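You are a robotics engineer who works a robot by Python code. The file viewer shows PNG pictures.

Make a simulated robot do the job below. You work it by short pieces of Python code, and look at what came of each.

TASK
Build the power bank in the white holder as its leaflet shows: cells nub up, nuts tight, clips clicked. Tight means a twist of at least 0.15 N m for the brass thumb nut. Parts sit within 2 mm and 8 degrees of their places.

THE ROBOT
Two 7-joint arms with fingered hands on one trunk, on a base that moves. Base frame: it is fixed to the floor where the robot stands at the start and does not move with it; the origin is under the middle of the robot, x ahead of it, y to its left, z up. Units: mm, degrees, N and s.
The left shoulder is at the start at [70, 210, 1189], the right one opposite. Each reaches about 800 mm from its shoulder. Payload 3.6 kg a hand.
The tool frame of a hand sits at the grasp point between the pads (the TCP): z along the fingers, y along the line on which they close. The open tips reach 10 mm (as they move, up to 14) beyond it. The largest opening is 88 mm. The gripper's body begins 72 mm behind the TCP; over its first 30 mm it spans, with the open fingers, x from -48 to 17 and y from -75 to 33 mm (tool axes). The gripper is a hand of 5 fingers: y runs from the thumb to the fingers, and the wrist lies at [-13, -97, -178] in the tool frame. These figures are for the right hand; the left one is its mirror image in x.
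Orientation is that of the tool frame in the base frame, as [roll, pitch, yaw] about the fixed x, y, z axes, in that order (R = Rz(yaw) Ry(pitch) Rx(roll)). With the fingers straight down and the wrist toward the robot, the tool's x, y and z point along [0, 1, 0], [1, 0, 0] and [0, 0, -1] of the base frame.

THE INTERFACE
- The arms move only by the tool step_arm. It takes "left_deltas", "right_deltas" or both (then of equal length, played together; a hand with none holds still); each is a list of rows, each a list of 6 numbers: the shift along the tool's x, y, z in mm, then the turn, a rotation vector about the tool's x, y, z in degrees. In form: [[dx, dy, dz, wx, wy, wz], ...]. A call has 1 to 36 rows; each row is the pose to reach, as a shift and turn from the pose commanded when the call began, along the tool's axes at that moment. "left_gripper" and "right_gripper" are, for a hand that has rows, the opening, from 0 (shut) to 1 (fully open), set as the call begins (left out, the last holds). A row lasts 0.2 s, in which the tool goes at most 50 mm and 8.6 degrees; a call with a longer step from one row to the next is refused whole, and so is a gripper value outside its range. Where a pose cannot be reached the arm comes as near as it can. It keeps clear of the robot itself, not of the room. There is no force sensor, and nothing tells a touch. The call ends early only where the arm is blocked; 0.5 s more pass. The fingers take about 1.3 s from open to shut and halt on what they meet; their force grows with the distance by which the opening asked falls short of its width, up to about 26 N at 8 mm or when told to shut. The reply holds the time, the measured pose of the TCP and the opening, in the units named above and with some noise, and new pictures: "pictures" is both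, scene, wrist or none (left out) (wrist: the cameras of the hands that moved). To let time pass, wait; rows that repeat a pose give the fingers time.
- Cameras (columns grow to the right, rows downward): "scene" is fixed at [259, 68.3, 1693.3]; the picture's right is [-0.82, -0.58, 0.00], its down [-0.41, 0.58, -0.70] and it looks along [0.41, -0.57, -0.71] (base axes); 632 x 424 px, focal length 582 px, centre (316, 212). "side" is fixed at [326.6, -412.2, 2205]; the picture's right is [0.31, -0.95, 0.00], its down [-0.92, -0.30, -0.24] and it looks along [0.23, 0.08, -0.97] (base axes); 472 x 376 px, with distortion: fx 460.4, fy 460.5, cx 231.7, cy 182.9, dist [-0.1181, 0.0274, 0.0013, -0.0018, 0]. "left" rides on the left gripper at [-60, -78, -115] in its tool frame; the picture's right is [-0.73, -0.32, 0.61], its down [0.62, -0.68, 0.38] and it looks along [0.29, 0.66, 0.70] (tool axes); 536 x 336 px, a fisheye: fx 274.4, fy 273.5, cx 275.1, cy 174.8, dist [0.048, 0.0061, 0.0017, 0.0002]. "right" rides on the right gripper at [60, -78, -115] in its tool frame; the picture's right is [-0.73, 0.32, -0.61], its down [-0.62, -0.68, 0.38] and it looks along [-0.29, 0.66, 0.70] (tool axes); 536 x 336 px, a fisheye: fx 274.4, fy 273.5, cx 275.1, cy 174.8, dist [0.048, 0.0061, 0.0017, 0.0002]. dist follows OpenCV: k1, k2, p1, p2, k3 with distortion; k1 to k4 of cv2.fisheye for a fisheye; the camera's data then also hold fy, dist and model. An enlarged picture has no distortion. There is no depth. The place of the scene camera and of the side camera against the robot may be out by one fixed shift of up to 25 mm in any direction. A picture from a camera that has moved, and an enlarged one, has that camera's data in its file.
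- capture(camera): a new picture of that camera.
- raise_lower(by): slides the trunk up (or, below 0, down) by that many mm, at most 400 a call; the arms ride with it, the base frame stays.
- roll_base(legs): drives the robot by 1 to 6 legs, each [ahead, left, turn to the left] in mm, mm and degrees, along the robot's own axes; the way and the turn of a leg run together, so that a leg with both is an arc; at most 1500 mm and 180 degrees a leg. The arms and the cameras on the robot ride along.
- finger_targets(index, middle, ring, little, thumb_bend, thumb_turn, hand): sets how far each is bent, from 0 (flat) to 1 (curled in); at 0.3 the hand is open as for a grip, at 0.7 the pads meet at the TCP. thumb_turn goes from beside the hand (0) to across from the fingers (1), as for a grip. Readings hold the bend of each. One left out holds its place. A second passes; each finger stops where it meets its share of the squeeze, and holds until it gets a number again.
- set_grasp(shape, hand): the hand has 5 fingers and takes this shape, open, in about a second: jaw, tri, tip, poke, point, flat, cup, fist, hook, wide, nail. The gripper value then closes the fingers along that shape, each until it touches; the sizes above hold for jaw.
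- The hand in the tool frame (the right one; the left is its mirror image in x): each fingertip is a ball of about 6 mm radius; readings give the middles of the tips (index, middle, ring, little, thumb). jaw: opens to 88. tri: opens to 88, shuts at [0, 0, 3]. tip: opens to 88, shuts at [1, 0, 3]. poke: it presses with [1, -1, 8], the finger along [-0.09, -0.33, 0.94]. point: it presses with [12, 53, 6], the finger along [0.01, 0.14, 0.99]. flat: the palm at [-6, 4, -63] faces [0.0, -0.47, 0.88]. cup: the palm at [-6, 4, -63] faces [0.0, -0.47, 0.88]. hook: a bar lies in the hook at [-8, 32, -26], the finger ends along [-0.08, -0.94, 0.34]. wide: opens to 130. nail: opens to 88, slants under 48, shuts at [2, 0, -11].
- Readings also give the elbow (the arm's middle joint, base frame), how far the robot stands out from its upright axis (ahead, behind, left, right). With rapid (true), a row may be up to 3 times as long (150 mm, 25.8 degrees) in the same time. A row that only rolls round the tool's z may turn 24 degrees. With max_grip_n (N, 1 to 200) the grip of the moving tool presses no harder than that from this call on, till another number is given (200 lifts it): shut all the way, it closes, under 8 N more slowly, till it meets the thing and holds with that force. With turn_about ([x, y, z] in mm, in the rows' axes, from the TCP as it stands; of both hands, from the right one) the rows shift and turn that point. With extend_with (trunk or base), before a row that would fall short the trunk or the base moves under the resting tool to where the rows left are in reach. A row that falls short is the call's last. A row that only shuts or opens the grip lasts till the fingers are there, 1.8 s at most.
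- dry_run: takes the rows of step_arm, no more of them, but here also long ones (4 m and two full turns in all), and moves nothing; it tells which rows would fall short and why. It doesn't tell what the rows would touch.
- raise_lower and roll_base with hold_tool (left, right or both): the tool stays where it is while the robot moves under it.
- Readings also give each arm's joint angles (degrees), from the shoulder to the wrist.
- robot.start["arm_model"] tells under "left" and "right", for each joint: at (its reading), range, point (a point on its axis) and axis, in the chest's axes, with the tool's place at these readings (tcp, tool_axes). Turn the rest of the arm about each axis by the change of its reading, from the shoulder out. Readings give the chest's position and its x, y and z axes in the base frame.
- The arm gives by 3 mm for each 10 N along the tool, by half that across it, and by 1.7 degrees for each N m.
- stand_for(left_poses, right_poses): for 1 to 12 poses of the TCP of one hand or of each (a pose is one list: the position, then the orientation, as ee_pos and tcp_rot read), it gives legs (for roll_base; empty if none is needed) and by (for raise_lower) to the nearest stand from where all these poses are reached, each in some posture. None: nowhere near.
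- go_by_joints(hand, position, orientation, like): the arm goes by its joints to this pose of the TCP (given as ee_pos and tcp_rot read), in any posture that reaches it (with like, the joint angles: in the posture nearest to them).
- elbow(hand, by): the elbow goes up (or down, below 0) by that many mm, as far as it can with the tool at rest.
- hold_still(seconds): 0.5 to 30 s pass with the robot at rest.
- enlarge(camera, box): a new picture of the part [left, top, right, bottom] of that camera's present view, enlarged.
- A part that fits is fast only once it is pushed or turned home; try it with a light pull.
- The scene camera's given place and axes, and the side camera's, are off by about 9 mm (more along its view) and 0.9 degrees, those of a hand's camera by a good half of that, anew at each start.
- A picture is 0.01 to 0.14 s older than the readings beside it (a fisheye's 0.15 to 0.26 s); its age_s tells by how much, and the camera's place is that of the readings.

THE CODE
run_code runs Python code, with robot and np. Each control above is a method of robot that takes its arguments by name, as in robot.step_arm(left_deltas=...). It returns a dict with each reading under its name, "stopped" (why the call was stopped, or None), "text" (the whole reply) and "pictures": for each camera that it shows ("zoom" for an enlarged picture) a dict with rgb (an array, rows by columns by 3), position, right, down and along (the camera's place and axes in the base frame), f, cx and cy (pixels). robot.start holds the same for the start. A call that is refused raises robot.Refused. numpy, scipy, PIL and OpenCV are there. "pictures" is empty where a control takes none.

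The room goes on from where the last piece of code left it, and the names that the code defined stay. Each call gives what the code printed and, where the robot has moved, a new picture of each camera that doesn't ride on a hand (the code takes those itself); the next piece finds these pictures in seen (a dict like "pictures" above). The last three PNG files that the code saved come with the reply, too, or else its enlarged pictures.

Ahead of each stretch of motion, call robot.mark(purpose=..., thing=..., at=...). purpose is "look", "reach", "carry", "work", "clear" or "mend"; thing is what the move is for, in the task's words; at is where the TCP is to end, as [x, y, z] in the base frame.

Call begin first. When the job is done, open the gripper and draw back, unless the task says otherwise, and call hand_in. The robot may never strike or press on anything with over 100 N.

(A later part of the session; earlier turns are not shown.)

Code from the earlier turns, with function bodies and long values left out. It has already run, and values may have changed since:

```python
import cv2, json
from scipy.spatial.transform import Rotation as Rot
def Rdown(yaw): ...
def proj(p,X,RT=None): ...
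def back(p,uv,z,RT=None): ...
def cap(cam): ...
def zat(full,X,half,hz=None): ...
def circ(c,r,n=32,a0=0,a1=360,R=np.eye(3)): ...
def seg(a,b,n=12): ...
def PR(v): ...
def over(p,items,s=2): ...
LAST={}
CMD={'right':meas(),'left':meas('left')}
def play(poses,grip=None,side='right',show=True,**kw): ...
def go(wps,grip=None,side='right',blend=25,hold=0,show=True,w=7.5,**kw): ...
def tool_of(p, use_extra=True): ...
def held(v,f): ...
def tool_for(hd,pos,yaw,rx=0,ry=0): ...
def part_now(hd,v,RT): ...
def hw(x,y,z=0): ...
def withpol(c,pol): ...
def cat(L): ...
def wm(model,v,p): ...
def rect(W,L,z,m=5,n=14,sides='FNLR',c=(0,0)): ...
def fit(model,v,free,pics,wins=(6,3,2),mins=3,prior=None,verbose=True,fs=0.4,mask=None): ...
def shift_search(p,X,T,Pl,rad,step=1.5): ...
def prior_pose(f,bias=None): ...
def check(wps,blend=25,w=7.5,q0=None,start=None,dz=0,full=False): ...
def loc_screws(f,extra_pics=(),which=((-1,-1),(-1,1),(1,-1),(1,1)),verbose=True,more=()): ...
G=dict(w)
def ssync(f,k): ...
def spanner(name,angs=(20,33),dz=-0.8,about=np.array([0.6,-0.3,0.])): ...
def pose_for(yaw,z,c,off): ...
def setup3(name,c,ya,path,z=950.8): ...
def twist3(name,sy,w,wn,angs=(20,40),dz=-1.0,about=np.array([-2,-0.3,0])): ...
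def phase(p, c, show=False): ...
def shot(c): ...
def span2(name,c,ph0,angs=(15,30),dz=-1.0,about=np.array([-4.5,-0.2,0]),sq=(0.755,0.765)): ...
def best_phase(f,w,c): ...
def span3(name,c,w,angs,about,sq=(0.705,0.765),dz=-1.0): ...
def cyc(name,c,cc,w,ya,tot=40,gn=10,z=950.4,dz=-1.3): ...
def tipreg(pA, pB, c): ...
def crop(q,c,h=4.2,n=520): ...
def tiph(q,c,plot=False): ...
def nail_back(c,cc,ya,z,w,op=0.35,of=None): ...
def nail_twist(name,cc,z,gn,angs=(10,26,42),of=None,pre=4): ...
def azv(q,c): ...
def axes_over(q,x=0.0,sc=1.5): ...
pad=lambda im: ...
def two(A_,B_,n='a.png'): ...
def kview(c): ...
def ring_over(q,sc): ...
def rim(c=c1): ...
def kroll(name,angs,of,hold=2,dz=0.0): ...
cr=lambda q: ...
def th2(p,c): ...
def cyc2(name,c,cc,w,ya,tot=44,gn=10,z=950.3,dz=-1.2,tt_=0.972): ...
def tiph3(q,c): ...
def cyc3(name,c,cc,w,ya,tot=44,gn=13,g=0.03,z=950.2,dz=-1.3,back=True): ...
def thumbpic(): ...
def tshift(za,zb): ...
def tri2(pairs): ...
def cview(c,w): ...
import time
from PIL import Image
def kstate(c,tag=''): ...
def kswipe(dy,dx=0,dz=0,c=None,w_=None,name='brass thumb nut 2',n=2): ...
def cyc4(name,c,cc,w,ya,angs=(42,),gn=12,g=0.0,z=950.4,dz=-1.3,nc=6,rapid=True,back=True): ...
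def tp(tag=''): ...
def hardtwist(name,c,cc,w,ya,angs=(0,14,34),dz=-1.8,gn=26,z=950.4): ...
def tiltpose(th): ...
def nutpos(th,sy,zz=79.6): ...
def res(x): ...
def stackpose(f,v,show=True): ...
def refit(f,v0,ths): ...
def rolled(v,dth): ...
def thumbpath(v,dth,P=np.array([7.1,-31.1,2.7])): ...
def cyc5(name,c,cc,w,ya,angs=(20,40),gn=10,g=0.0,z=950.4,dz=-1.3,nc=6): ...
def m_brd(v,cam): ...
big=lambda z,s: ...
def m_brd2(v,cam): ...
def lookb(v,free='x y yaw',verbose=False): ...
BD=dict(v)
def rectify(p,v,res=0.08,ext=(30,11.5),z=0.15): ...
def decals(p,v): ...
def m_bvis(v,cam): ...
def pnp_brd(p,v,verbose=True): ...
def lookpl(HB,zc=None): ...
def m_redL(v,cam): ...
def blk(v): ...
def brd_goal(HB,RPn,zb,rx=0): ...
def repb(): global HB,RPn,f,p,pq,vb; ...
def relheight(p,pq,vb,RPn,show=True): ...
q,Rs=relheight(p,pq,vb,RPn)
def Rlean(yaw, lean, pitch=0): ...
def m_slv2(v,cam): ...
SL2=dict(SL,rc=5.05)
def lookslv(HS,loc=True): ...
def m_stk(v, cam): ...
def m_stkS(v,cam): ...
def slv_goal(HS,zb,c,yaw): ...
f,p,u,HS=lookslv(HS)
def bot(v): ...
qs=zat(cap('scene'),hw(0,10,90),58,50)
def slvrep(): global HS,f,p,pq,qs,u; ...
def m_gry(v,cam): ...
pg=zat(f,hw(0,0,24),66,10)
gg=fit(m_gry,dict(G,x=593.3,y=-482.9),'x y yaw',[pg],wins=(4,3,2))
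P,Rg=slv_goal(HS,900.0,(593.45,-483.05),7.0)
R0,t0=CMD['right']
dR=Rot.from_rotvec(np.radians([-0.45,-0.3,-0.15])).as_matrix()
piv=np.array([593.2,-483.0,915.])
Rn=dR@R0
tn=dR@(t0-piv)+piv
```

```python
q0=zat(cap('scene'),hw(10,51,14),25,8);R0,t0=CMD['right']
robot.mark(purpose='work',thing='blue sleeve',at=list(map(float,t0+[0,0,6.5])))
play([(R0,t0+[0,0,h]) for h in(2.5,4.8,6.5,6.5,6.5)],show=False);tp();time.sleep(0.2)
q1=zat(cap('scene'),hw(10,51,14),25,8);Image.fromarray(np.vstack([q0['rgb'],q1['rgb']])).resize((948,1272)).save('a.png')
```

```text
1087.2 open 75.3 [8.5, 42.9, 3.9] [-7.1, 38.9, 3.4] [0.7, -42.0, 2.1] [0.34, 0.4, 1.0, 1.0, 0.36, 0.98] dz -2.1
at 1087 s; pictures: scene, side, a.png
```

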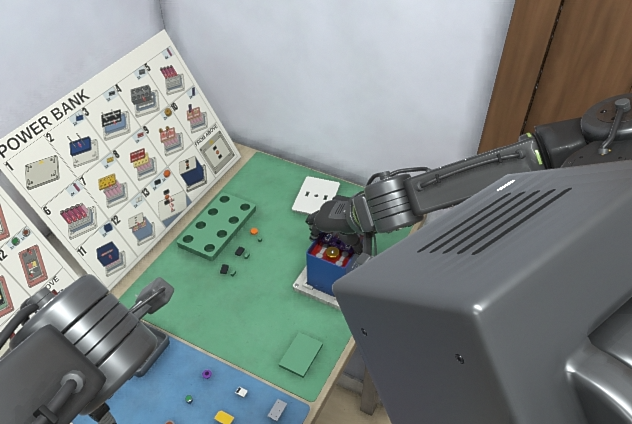

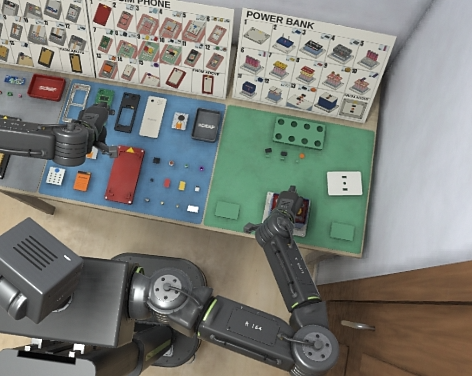

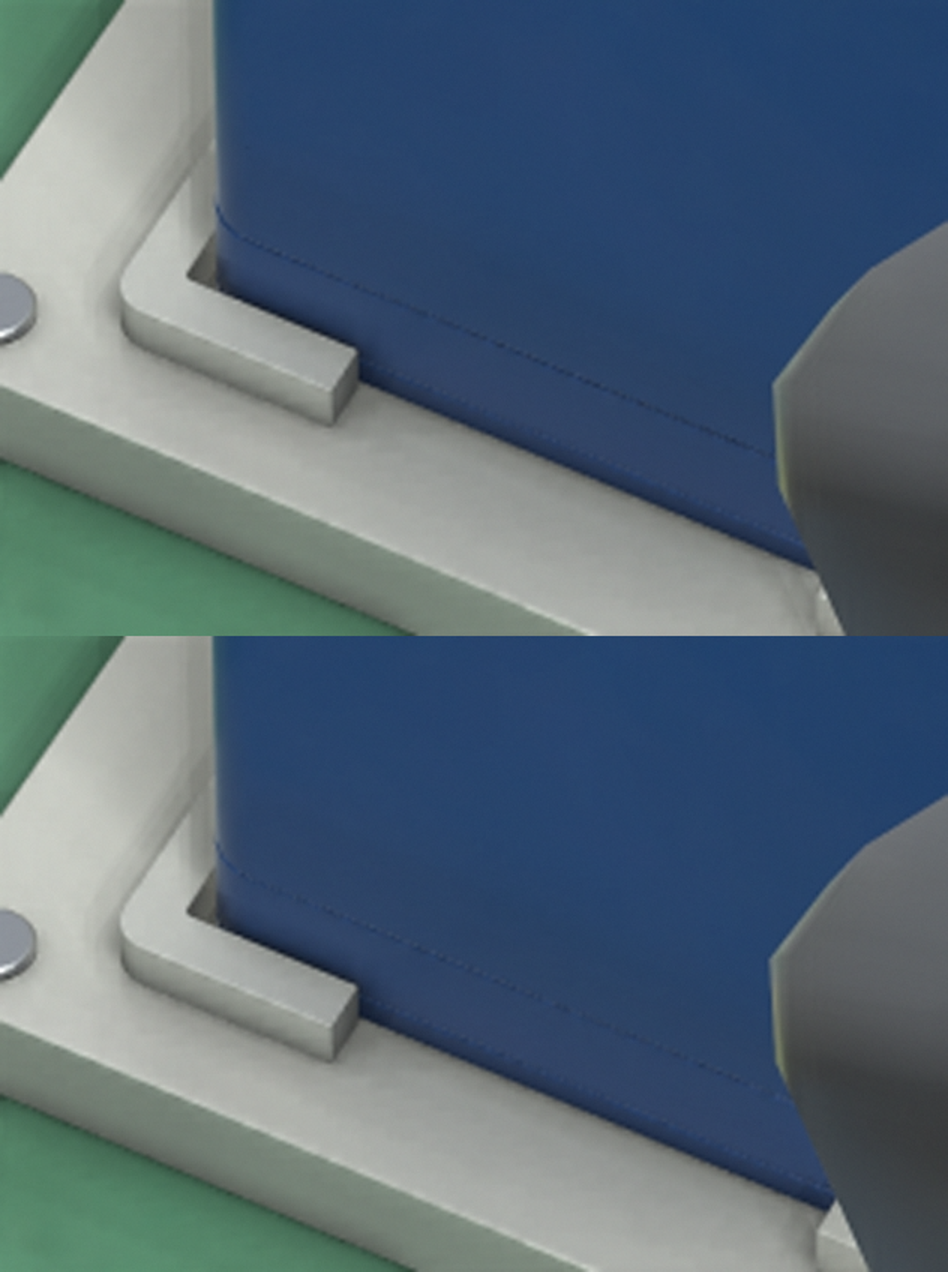

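```python
R0,t0=CMD['right'];robot.mark(purpose='clear',thing='blue sleeve',at=list(map(float,t0+[0,0,35])))
play([(R0,t0+[0,0,-2.5]),(R0,t0+[0,0,-2.5])],grip=1.0,show=False);tp()
Rl=Rdown(18);tl=np.array([735,-622,915.])
robot.mark(purpose='reach',thing='white lid',at=[739,-624,872])
wps=[(t0+[0,0,38],R0,16),(np.array([672,-570,985.]),Rlean(13,6),36),(tl,Rl,26)];check(wps,blend=22)
go(wps,blend=22,hold=2)
time.sleep(0.3);f=cap('right');loc_screws(f);pl=zat(f,[739,-624,868],70,6);pl['extra']=f['extra'];s=cap('scene');ql=zat(s,[739,-624,868],66,6)
two(pl['rgb'],ql['rgb']);Image.fromarray(cv2.resize(f['rgb'],(1072,672))).save('b.png')
```

```text
1088.2 open 84.7 [6.8, 47.2, 2.7] [-6.4, 47.0, 3.8] [1.1, -48.3, 2.0] [0.32, 0.33, 1.0, 1.0, 0.32, 0.97] dz 0.8
rows 11 min|q6| 35 max step 18 margin 9 err 0.0 end q [ 69.  86. -94.  61. 132. -40. -52.] elbow [ 392. -566. 1199.]
t 1091.1 stop None pos [734.4, -623.4, 916.8] rot [-179.9, 0.5, 107.8] open 79.9 q [70.9, 86.5, -95.9, 62.8, 130.7, -38.4, -50.7] elbow [387.7, -569.7, 1204.3] chest z 1223.1
   off cmd [-0.6 -1.4  1.8] [-0.51 -0.06 -0.2 ]
(1, -1) r 2.78 q 1.00; pts 1 max res 0.00 tool [ 735.14 -622.43  916.93] [-179.88    0.48  107.79] vs reading [0.74 0.97 0.13]
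at 1092 s; pictures: scene, side, a.png, b.png
```

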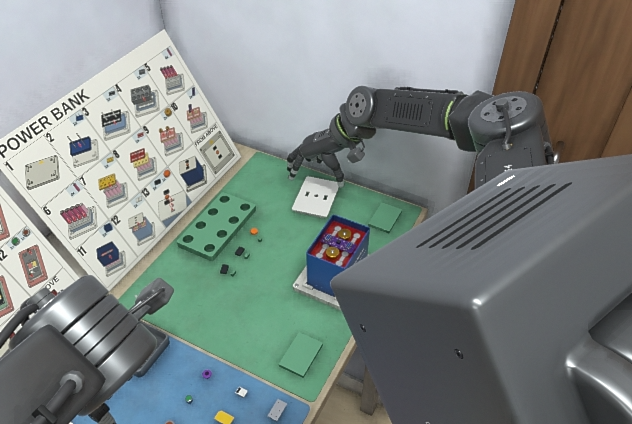

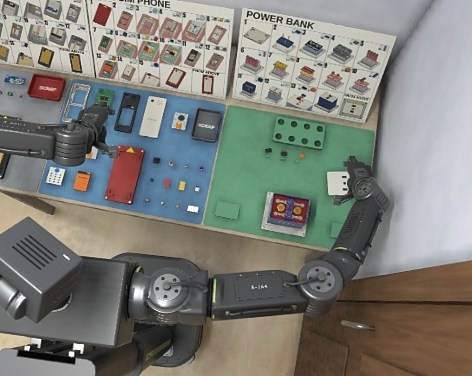

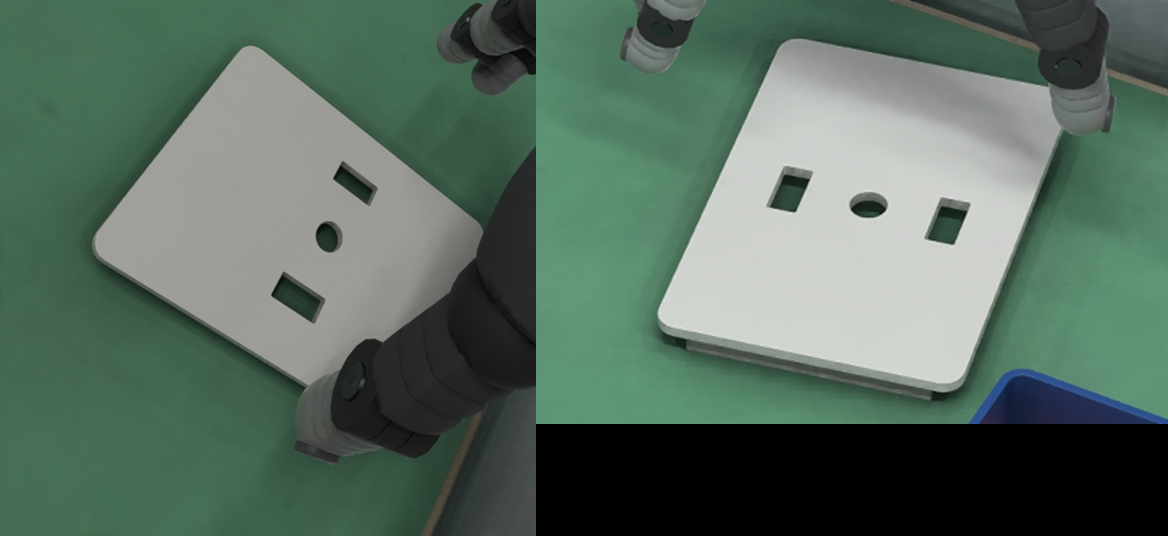

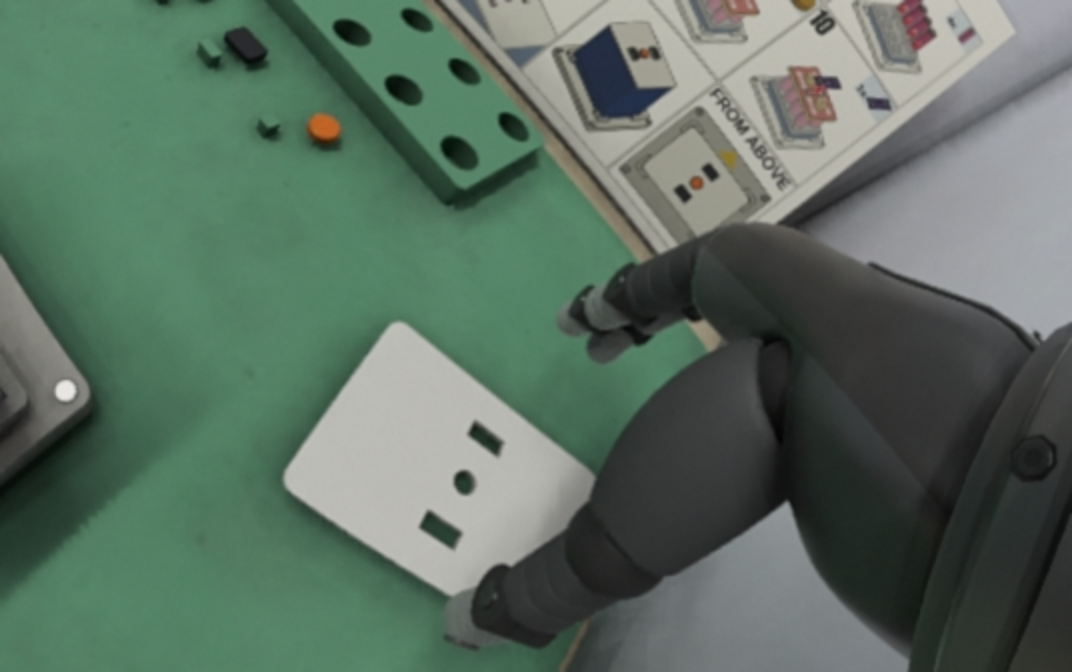

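```python
def m_lid(v,cam):
    w,l,th=v['W']/2,v['L']/2,v['th'];hx,hy,d=v['hx']/2,v['hy']/2,v['hd']
    out=[seg((w,-l+8,0),(w,l-6,0),26),seg((w-6,l,0),(-w+6,l,0),20),seg((w-6,l,-th),(-w+6,l,-th),20),seg((-w,l-6,0),(-w,v.get('ncut',-8),0),18),seg((-w,l-6,-th),(-w,v.get('ncut',-8),-th),18)]
    for sx in(-1,1): out.append(withpol(rect(v['hx'],v['hy'],0,m=0.8,n=8,c=(sx*d,0)),-1))
    out.append(withpol(circ((0,0,0),v['r'],20),-1));return cat(out)
X,e=tri2([(pl,(329,237)),(ql,(868-536,204))]);print(X,e)
LD=dict(x=X[0],y=X[1],z=X[2],yaw=18,W=72,L=102,th=2.2,hx=6.6,hy=15,hd=19.4,r=4.3)
X1,e=tri2([(pl,(355,183)),(ql,(790-536,189))]);X2,e2=tri2([(pl,(298,297)),(ql,(948-536,221))]);print(X1,X2,e,e2);LD['yaw']=float(np.degrees(np.arctan2(*(X1-X2)[1::-1])))
a=fit(m_lid,LD,'x y z yaw',[pl],wins=(10,6,4,3));LD=fit(m_lid,a,'x y z yaw th hx hy hd r',[pl,ql],wins=(4,3,2));a=fit(m_lid,LD,'x y z yaw th hx hy hd r',[pl],wins=(2,1.5));
two(over(pl,[(m_lid,a)],1),over(ql,[(m_lid,LD)],1));z_=zat(s,PR(LD)[0]@[0,51,-3]+PR(LD)[1],38,4);Image.fromarray(cv2.resize(z_['rgb'],None,fx=2,fy=2)).save('b.png')
```

```text
[ 736.24 -624.61  870.28] [0.15, 0.15]
[ 754.06 -618.29  870.58] [ 717.73 -630.14  870.68] [0.03, 0.03] [0.0, 0.0]
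x=735.33(0.07) y=-624.11(0.04) z=871.82(0.15) yaw=18.19(0.07) | n 104 inl 0.89
x=735.82(0.02) y=-623.92(0.02) z=870.95(0.04) yaw=18.26(0.03) th=0.08(0.05) hx=6.96(0.11) hy=11.72(0.11) hd=19.87(0.05) r=2.47(0.11) | n 243 inl 0.79
x=735.33(0.04) y=-624.04(0.02) z=871.77(0.08) yaw=18.17(0.03) th=-0.00(0.11) hx=94.01(0.00) hy=11.75(0.00) hd=155.47(0.00) r=2.87(0.10) | n 108 inl 0.96
at 1094 s; pictures: a.png, b.png
```

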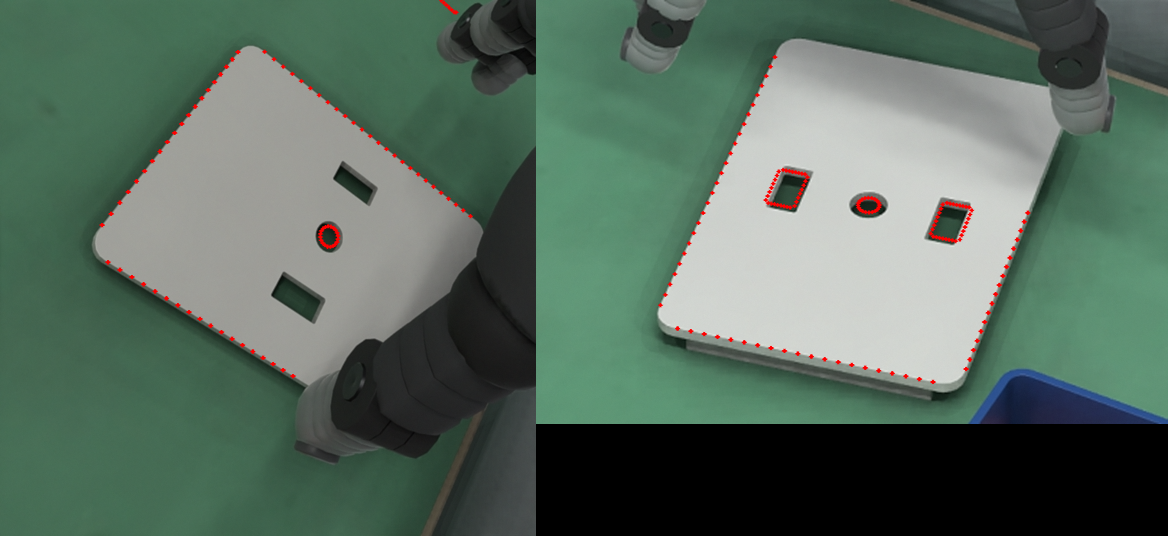

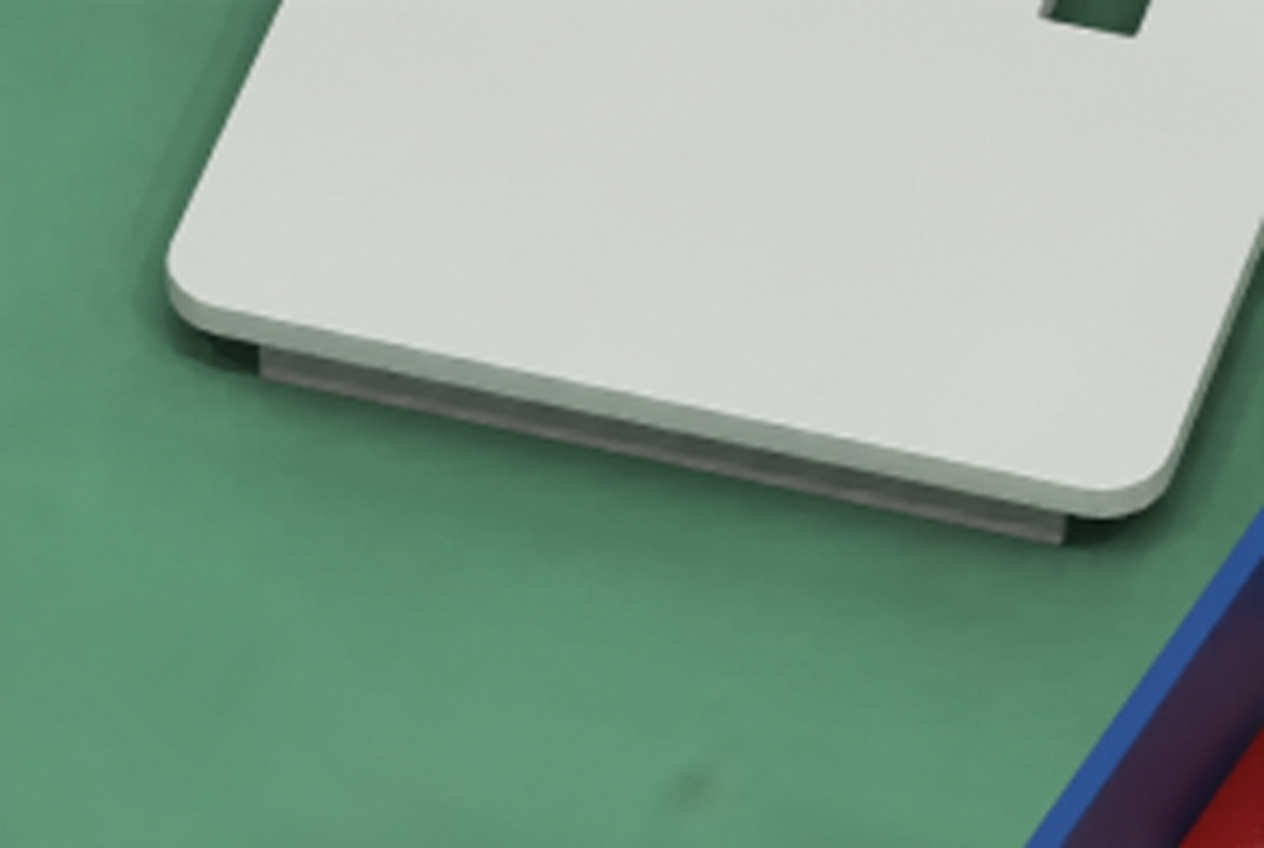

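```python
def m_lid(v,cam):
    w,l=v['W']/2,v['L']/2;d=v['hd']
    out=[seg((w,-l+8,0),(w,l-6,0),26),seg((w-6,l,0),(-w+6,l,0),20),seg((-w,l-6,0),(-w,v.get('ncut',-8),0),18)]
    for sx in(-1,1): out.append(withpol(rect(v['hx'],v['hy'],0,m=0.8,n=8,c=(sx*d,0)),1))
    out.append(withpol(circ((0,0,0),v['r'],20),1));return cat(out)
LD=dict(x=735.6,y=-624.1,z=871.2,yaw=18.2,W=72.1,L=102.2,hx=6.8,hy=15,hd=19.3,r=4.3)
a=fit(m_lid,LD,'x y z yaw hx hy hd r',[pl],wins=(4,3,2));LD=fit(m_lid,a,'x y z yaw hx hy hd r W L',[pl,ql],wins=(3,2));b=fit(m_lid,a,'x y hx hy hd r',[ql],wins=(3,2))
def m_lidb(v,cam): return seg((v['W']/2-6,v['L']/2,-v['th']),(-v['W']/2+6,v['L']/2,-v['th']),30)
def m_lip(v,cam): return seg((25,48.7,-v['lp']),(-25,48.7,-v['lp']),30)
b2=fit(m_lid,b,'x y',[z_],wins=(6,3,2));t1=fit(m_lidb,dict(b2,th=2.6),'th',[z_],wins=(5,3));t2=fit(m_lip,dict(b2,lp=8.6),'lp',[z_],wins=(6,3))
two(over(pl,[(m_lid,a)],1),over(z_,[(m_lid,b2),(m_lidb,t1),(m_lip,t2)],1))
```

```text
x=735.43(0.04) y=-624.14(0.02) z=871.62(0.08) yaw=18.15(0.04) hx=7.12(0.05) hy=14.54(0.05) hd=19.01(0.03) r=4.34(0.04) | n 148 inl 1.00
x=736.04(0.03) y=-624.27(0.03) z=870.67(0.04) yaw=18.24(0.03) hx=7.17(0.04) hy=14.63(0.04) hd=19.09(0.02) r=4.37(0.03) W=72.29(0.04) L=102.61(0.07) | n 296 inl 1.00
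x=735.50(0.02) y=-623.39(0.02) hx=7.19(0.05) hy=14.61(0.06) hd=19.02(0.02) r=4.38(0.03) | n 148 inl 1.00
x=735.41(0.02) y=-623.44(0.02) | n 45 inl 0.98
th=2.74(0.03) | n 30 inl 1.00
lp=8.56(0.03) | n 30 inl 1.00
at 1094 s; pictures: a.png
```

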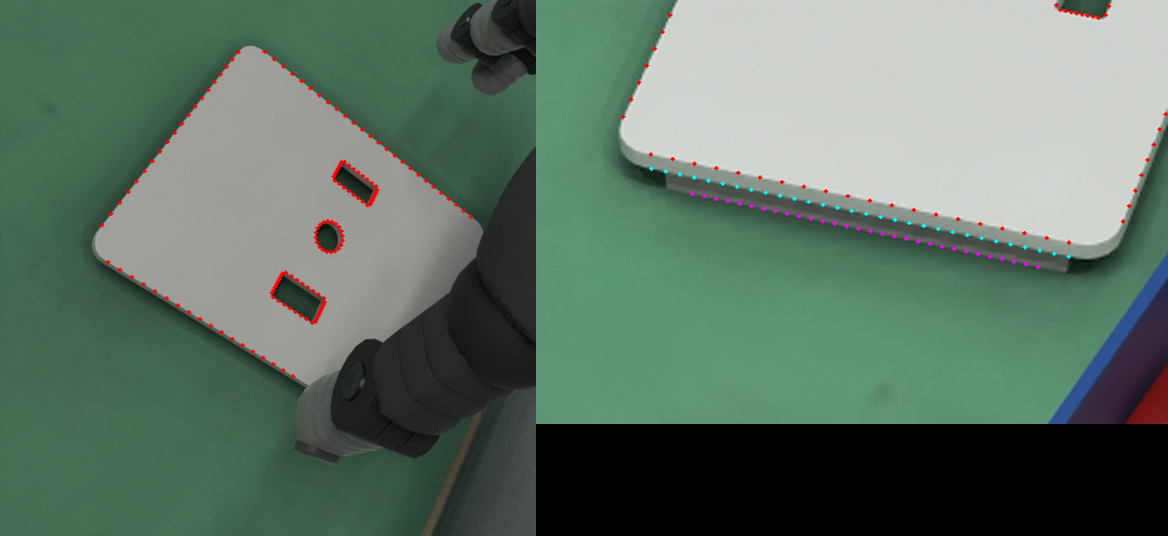

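```python
LD=dict(a,W=72.1,L=102.2,x=735.8,y=-624.3,z=871.0);ssync(f,0.3)
def looklid(v,free='x y z yaw rx ry',loc=True,half=68):
    time.sleep(0.25);f=cap('right');obs=[]
    if loc: obs=loc_screws(f,verbose=False)
    else: prior_pose(f)
    if callable(v): v=v(f)
    p=zat(f,[v['x'],v['y'],v['z']],half,5);p['extra']=f['extra'];c=np.array([v['x'],v['y'],v['z']]);D=shift_search(p,*wm(m_lid,v,p),14);cc=back(p,proj(p,c)+D,c[2])[0]
    u=fit(m_lid,dict(v,x=cc[0],y=cc[1]),free,[p],wins=(6,4,3,2));h=held(u,f)
    print('screws',len(obs),'lid in tool',h[1].round(2),'rot',np.degrees(Rot.from_matrix(h[0]@Rdown(0)).as_rotvec()).round(2),'arm err',(tool_of(f)[1]-CMD['right'][1]).round(2));return f,p,u,h
R=Rdown(LD['yaw']);t=np.array([LD['x'],LD['y'],872.6])-R@np.array([-0.1,-0.3,0])
robot.mark(purpose='reach',thing='white lid',at=list(map(float,t)))
go([(t+[0,0,20],R,12),(t+[0,0,3.0],R,7)],blend=5,hold=2,grip=0.97);tp()
f,p,u,h=looklid(LD);two(over(p,[(m_lid,u)],1),zat(cap('scene'),[736,-624,872],62,8)['rgb'])
```

```text
arm err [ 0.14 -0.43  1.93]
t 1096.0 stop None pos [736.2, -624.1, 877.1] rot [-179.7, 0.5, 108.4] open 85.9 q [63.9, 81.9, -95.9, 56.4, 141.8, -35.7, -60.6] elbow [406.9, -558.3, 1188.8] chest z 1223.1
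   off cmd [0.15 0.01 1.5 ] [-0.57  0.13  0.25]
 1096.0 open 85.9 [6.4, 47.1, 3.5] [-7.0, 48.6, 3.6] [-0.4, -48.9, 1.7] [0.32, 0.31, 0.95, 0.96, 0.31, 0.97] dz 1.5
x=735.59(0.05) y=-623.85(0.02) z=871.13(0.08) yaw=18.19(0.05) rx=-0.21(0.12) ry=0.15(0.07) | n 141 inl 0.99
screws 1 lid in tool [ 0.48 -0.95  5.66] rot [-0.15  0.22  0.18] arm err [0.61 0.15 1.19]
at 1096 s; pictures: scene, side, a.png
```

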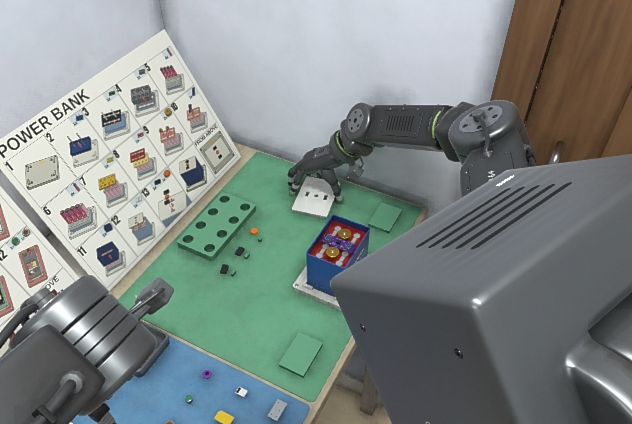

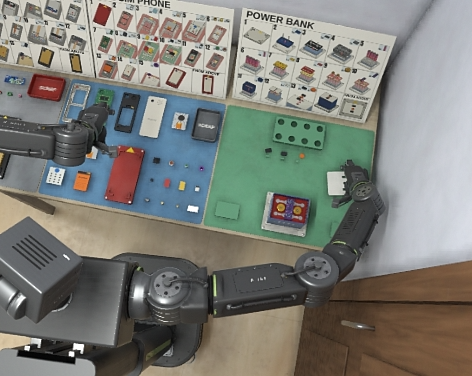

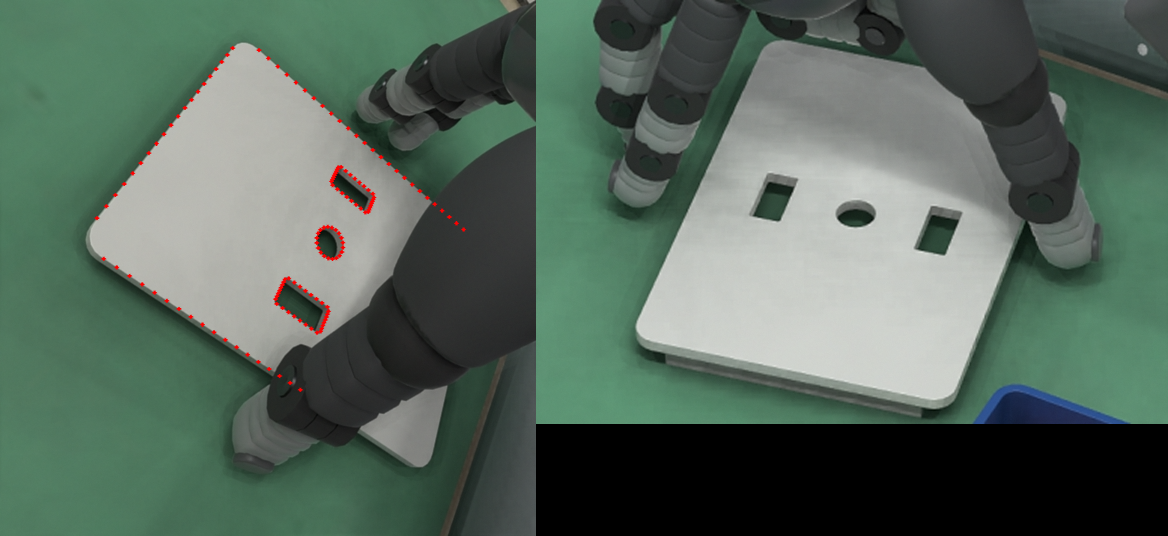

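```python
R0,t0=CMD['right'];d=R0@np.array([0.3,-0.5,0])
robot.mark(purpose='reach',thing='white lid',at=list(map(float,t0+d+[0,0,-4.1])))
play([(R0,t0+d+[0,0,-h]) for h in(2.2,3.6,4.1,4.1,4.1)],grip=0.755,max_grip_n=9,show=False);tp()
f,p,u,HL=looklid(LD)
R0,t0=CMD['right'];robot.mark(purpose='carry',thing='white lid',at=[593.5,-483,970])
if 66<LAST['right_opening']<74.5:
    play([(R0,t0+[0,0,h]) for h in(2,7,14,20,20)],show=False);tp()
    f,p2,u2,HL2=looklid(lambda f:part_now(HL,LD,tool_of(f)))
    two(over(p,[(m_lid,u)],1),over(p2,[(m_lid,u2)],1))
```

```text
1097.6 open 76.5 [7.6, 41.5, 5.8] [-8.3, 40.9, 4.5] [0.3, -39.9, 3.8] [0.35, 0.38, 0.99, 1.0, 0.36, 0.98] dz 2.0
x=736.50(0.06) y=-624.01(0.02) z=871.21(0.08) yaw=17.91(0.05) rx=-0.11(0.12) ry=0.16(0.08) | n 138 inl 0.96
screws 1 lid in tool [0.38 0.85 2.22] rot [-0.17  0.27  0.45] arm err [ 0.34 -0.64  1.94]
at 1098 s; pictures: scene, side, 4232_zoom.png, 4233_zoom.png
```

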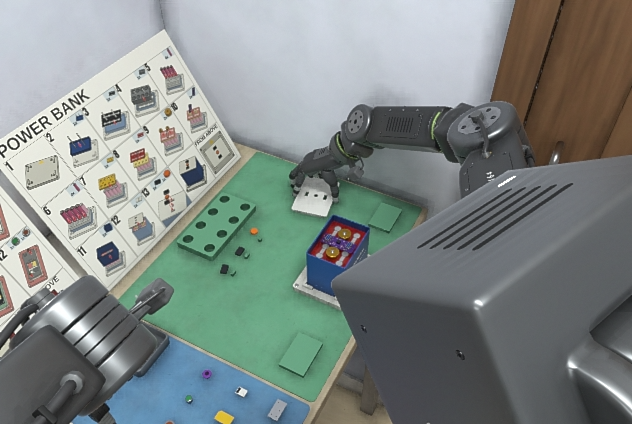

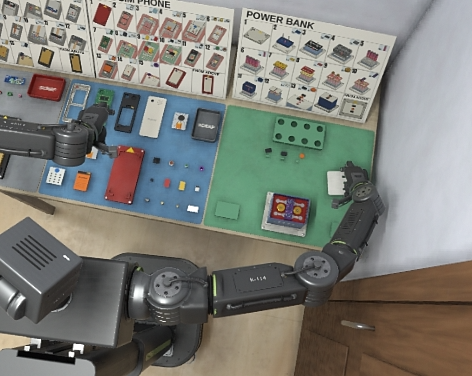

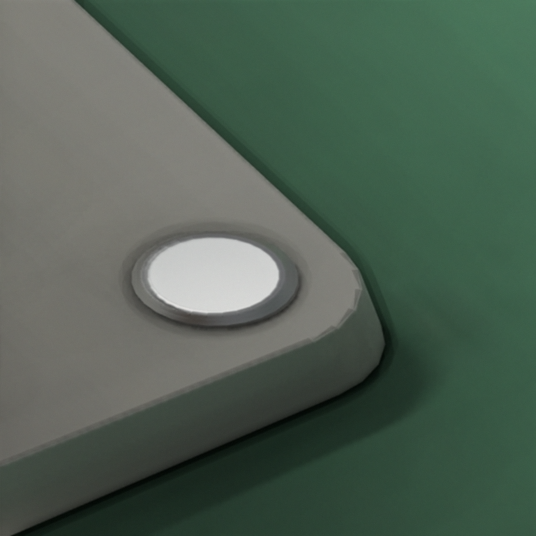

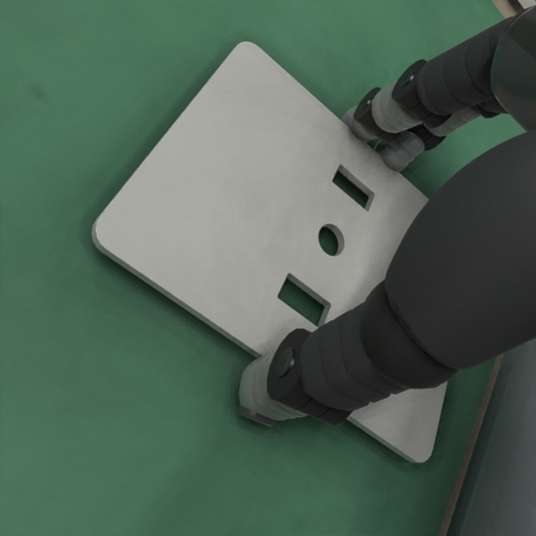

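```python
R0,t0=CMD['right']
play([(R0,t0+[0,0,h]) for h in(2,7,14,20,20)],show=False);tp()
f,p2,u2,HL2=looklid(lambda f:part_now(HL,LD,tool_of(f)))
two(over(p2,[(m_lid,u2)],1),zat(cap('scene'),[736,-624,885],62,12)['rgb'])
```

```text
1098.8 open 76.6 [7.6, 41.5, 5.8] [-8.3, 40.9, 4.5] [-0.2, -39.4, 3.9] [0.35, 0.38, 1.0, 1.0, 0.36, 0.98] dz 0.9
x=736.66(0.06) y=-624.30(0.02) z=888.41(0.08) yaw=17.93(0.05) rx=-2.82(0.13) ry=-0.47(0.08) | n 140 inl 0.95
screws 1 lid in tool [0.35 1.08 3.17] rot [-0.39 -2.59  0.49] arm err [ 0.26 -0.98  0.08]
at 1099 s; pictures: scene, side, a.png
```

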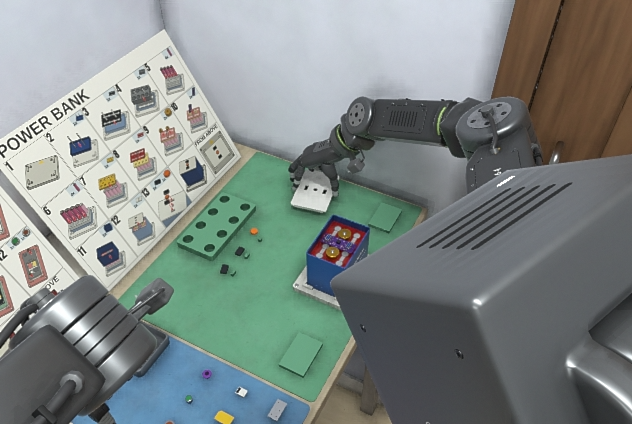

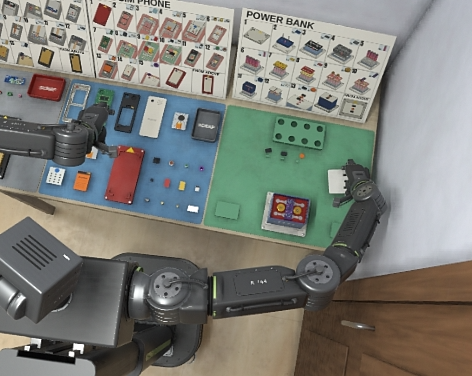

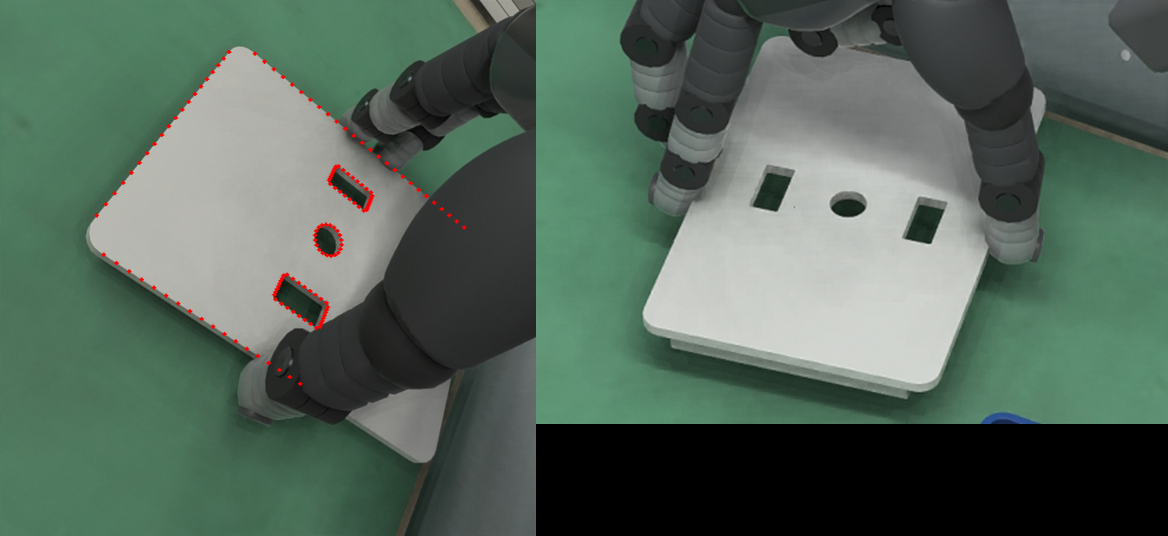

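```python
def m_mouth(v,cam):
    w,l=36.08,51.12;t=2.0
    return cat([rect(2*w,2*l,0,m=6,n=22,sides=v.get('so','FR')),rect(2*(w-t),2*(l-t),0,m=5,n=22,sides=v.get('si','NLFR'))])
s=cap('scene');qm=zat(s,hw(0,0,80),62,6)
rs=fit(m_brd,dict(BD,x=593.7,y=-483.4,z=947.9,yaw=6.9,rx=0,ry=0),'x y yaw',[qm],wins=(4,3,2))
rq=fit(m_brd,dict(BD,x=593.7,y=-483.4,z=947.9,yaw=6.9,rx=0,ry=0),'x y yaw',[q],wins=(4,3,2))
MO=fit(m_mouth,dict(x=593.6,y=-483.4,z=956.1,yaw=7),'x y yaw',[qm],wins=(5,3,2));Image.fromarray(over(qm,[(m_mouth,MO),(m_brd,rs)],2)).save('a.png')
```

```text
x=593.76(0.02) y=-483.27(0.03) yaw=7.03(0.07) | n 158 inl 0.81
x=593.83(0.01) y=-483.34(0.02) yaw=6.94(0.06) | n 135 inl 0.71
x=592.89(0.02) y=-482.35(0.02) yaw=7.31(0.03) | n 132 inl 0.99
at 1099 s; pictures: a.png
```

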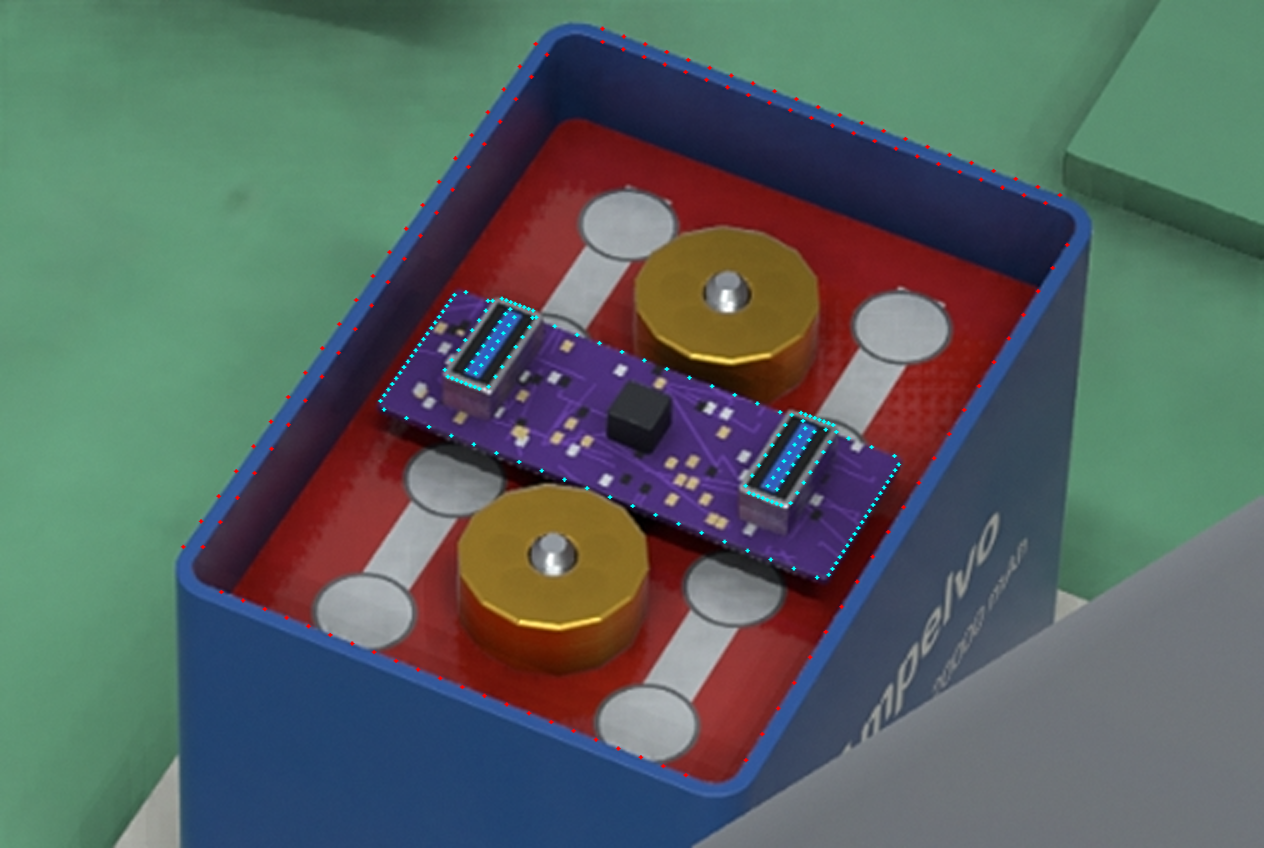

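```python
HL=HL2;ssync(f,0.3);TGm=np.array([593.35,-482.95])
P1,R1=tool_for(HL,[715,-603,972],16);P3,R3=tool_for(HL,[TGm[0],TGm[1],968.5],7.1)
wps=[(P1,R1,36),(P3+[18,-18,12],R3,42),(P3,R3,14)];check(wps,blend=28)
robot.mark(purpose='carry',thing='white lid',at=list(map(float,P3+[0,0,-10.5])))
go(wps,blend=28,hold=2);tp()
f,p,u,HL=looklid(lambda f:part_now(HL,LD,tool_of(f)));two(over(p,[(m_lid,u),(m_mouth,dict(MO,x=TGm[0],y=TGm[1],z=955.1,so='NL',si='N'))],1),zat(cap('scene'),hw(0,0,88),62,8)['rgb'])
```

```text
arm err [ 0.26 -0.98  0.08]
rows 9 min|q6| 30 max step 15 margin 19 err 0.0 end q [ 66. 117. -90. 125.  75. -30.  22.] elbow [ 242. -583. 1270.]
t 1101.6 stop None pos [590.1, -482.2, 971.9] rot [-179.5, -2.3, 97.6] open 74.6 q [70.2, 117.2, -92.7, 125.4, 74.2, -32.5, 21.4] elbow [232.5, -581.7, 1261.2] chest z 1224.2
   off cmd [-2.27  1.37  0.25] [-0.3   0.08  0.03]
 1101.6 open 74.6 [6.6, 41.0, 5.4] [-8.3, 40.9, 4.5] [0.2, -40.3, 2.1] [0.35, 0.38, 1.0, 1.0, 0.37, 0.99] dz 0.2
x=592.00(0.05) y=-482.80(0.02) z=967.58(0.08) yaw=7.21(0.05) rx=-1.73(0.13) ry=0.32(0.08) | n 140 inl 0.97
screws 3 lid in tool [0.19 1.16 3.54] rot [-0.27 -4.15  0.51] arm err [-1.44  0.28 -0.53]
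at 1102 s; pictures: scene, side, a.png
```

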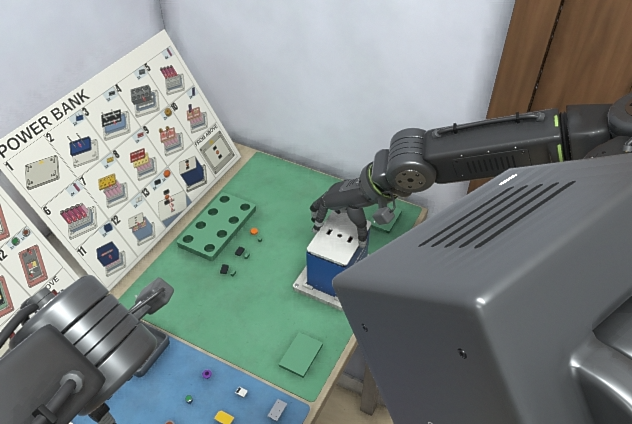

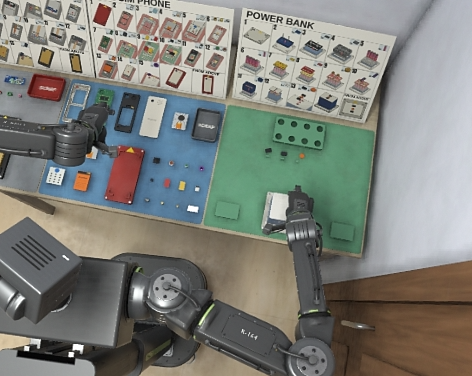

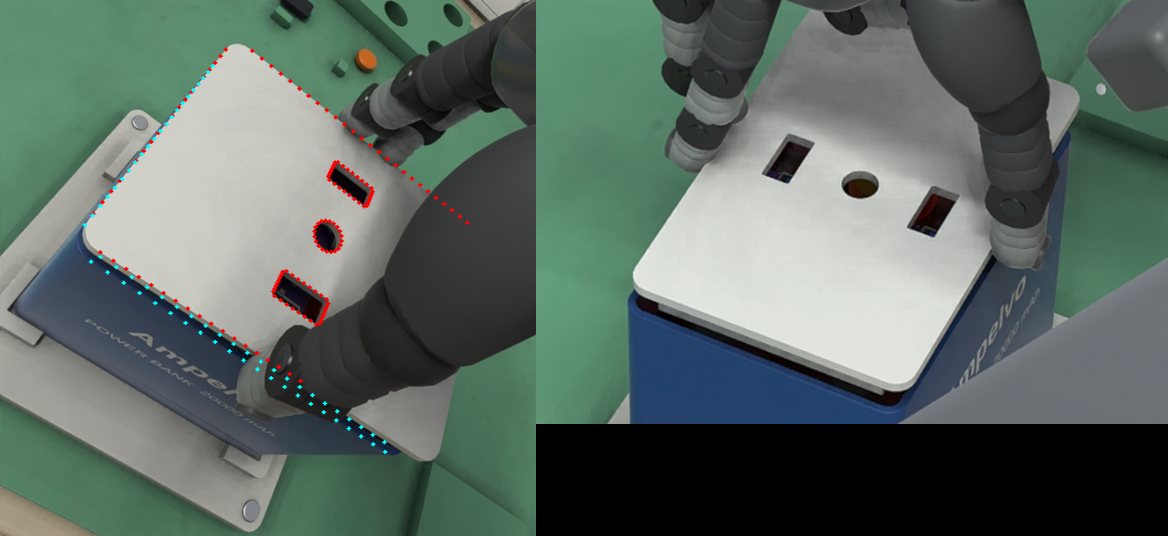

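```python
ssync(f,0.7);P,Rg=tool_for(HL,[TGm[0],TGm[1],965.0],7.1,rx=0.3)
go([(P,Rg,2.5)],hold=2,w=1.5,show=False)
def lidrep():
    global f,p,u,HL,qs
    f,p,u,HL=looklid(lambda f:part_now(HL,LD,tool_of(f)));qs=zat(cap('scene'),hw(0,10,86),56,8);us=fit(m_lid,dict(u,ncut=10),'x y',[qs],wins=(6,4,3,2));two(over(p,[(m_lid,u)],1),over(qs,[(m_lid,us)],1));tp()
lidrep()
pm=zat(f,hw(-20,20,80),45,6);pm['extra']=f['extra']
def m_mN(v,cam): return cat([seg((-34.08,44,0),(-34.08,10,0),20)])
def m_mNo(v,cam): return cat([seg((-36.08,44,0),(-36.08,10,0),20)])
Image.fromarray(over(pm,[(m_mouth,dict(MO,x=TGm[0],y=TGm[1],z=955.1,so='NL',si='N'))],2)).save('b.png')
```

```text
arm err [-1.44  0.28 -0.53]
x=593.99(0.05) y=-483.13(0.02) z=966.03(0.08) yaw=7.71(0.05) rx=1.44(0.13) ry=0.16(0.08) | n 141 inl 0.98
screws 3 lid in tool [-0.09  0.89  3.05] rot [ 0.19 -3.22  0.05] arm err [0.86 0.16 0.56]
x=594.09(0.01) y=-483.34(0.02) | n 143 inl 0.96
 1102.6 open 75.0 [6.6, 41.0, 5.4] [-8.3, 40.9, 4.5] [0.2, -40.3, 2.1] [0.36, 0.38, 1.0, 1.0, 0.37, 0.99] dz 1.4
at 1103 s; pictures: scene, side, a.png, b.png
```

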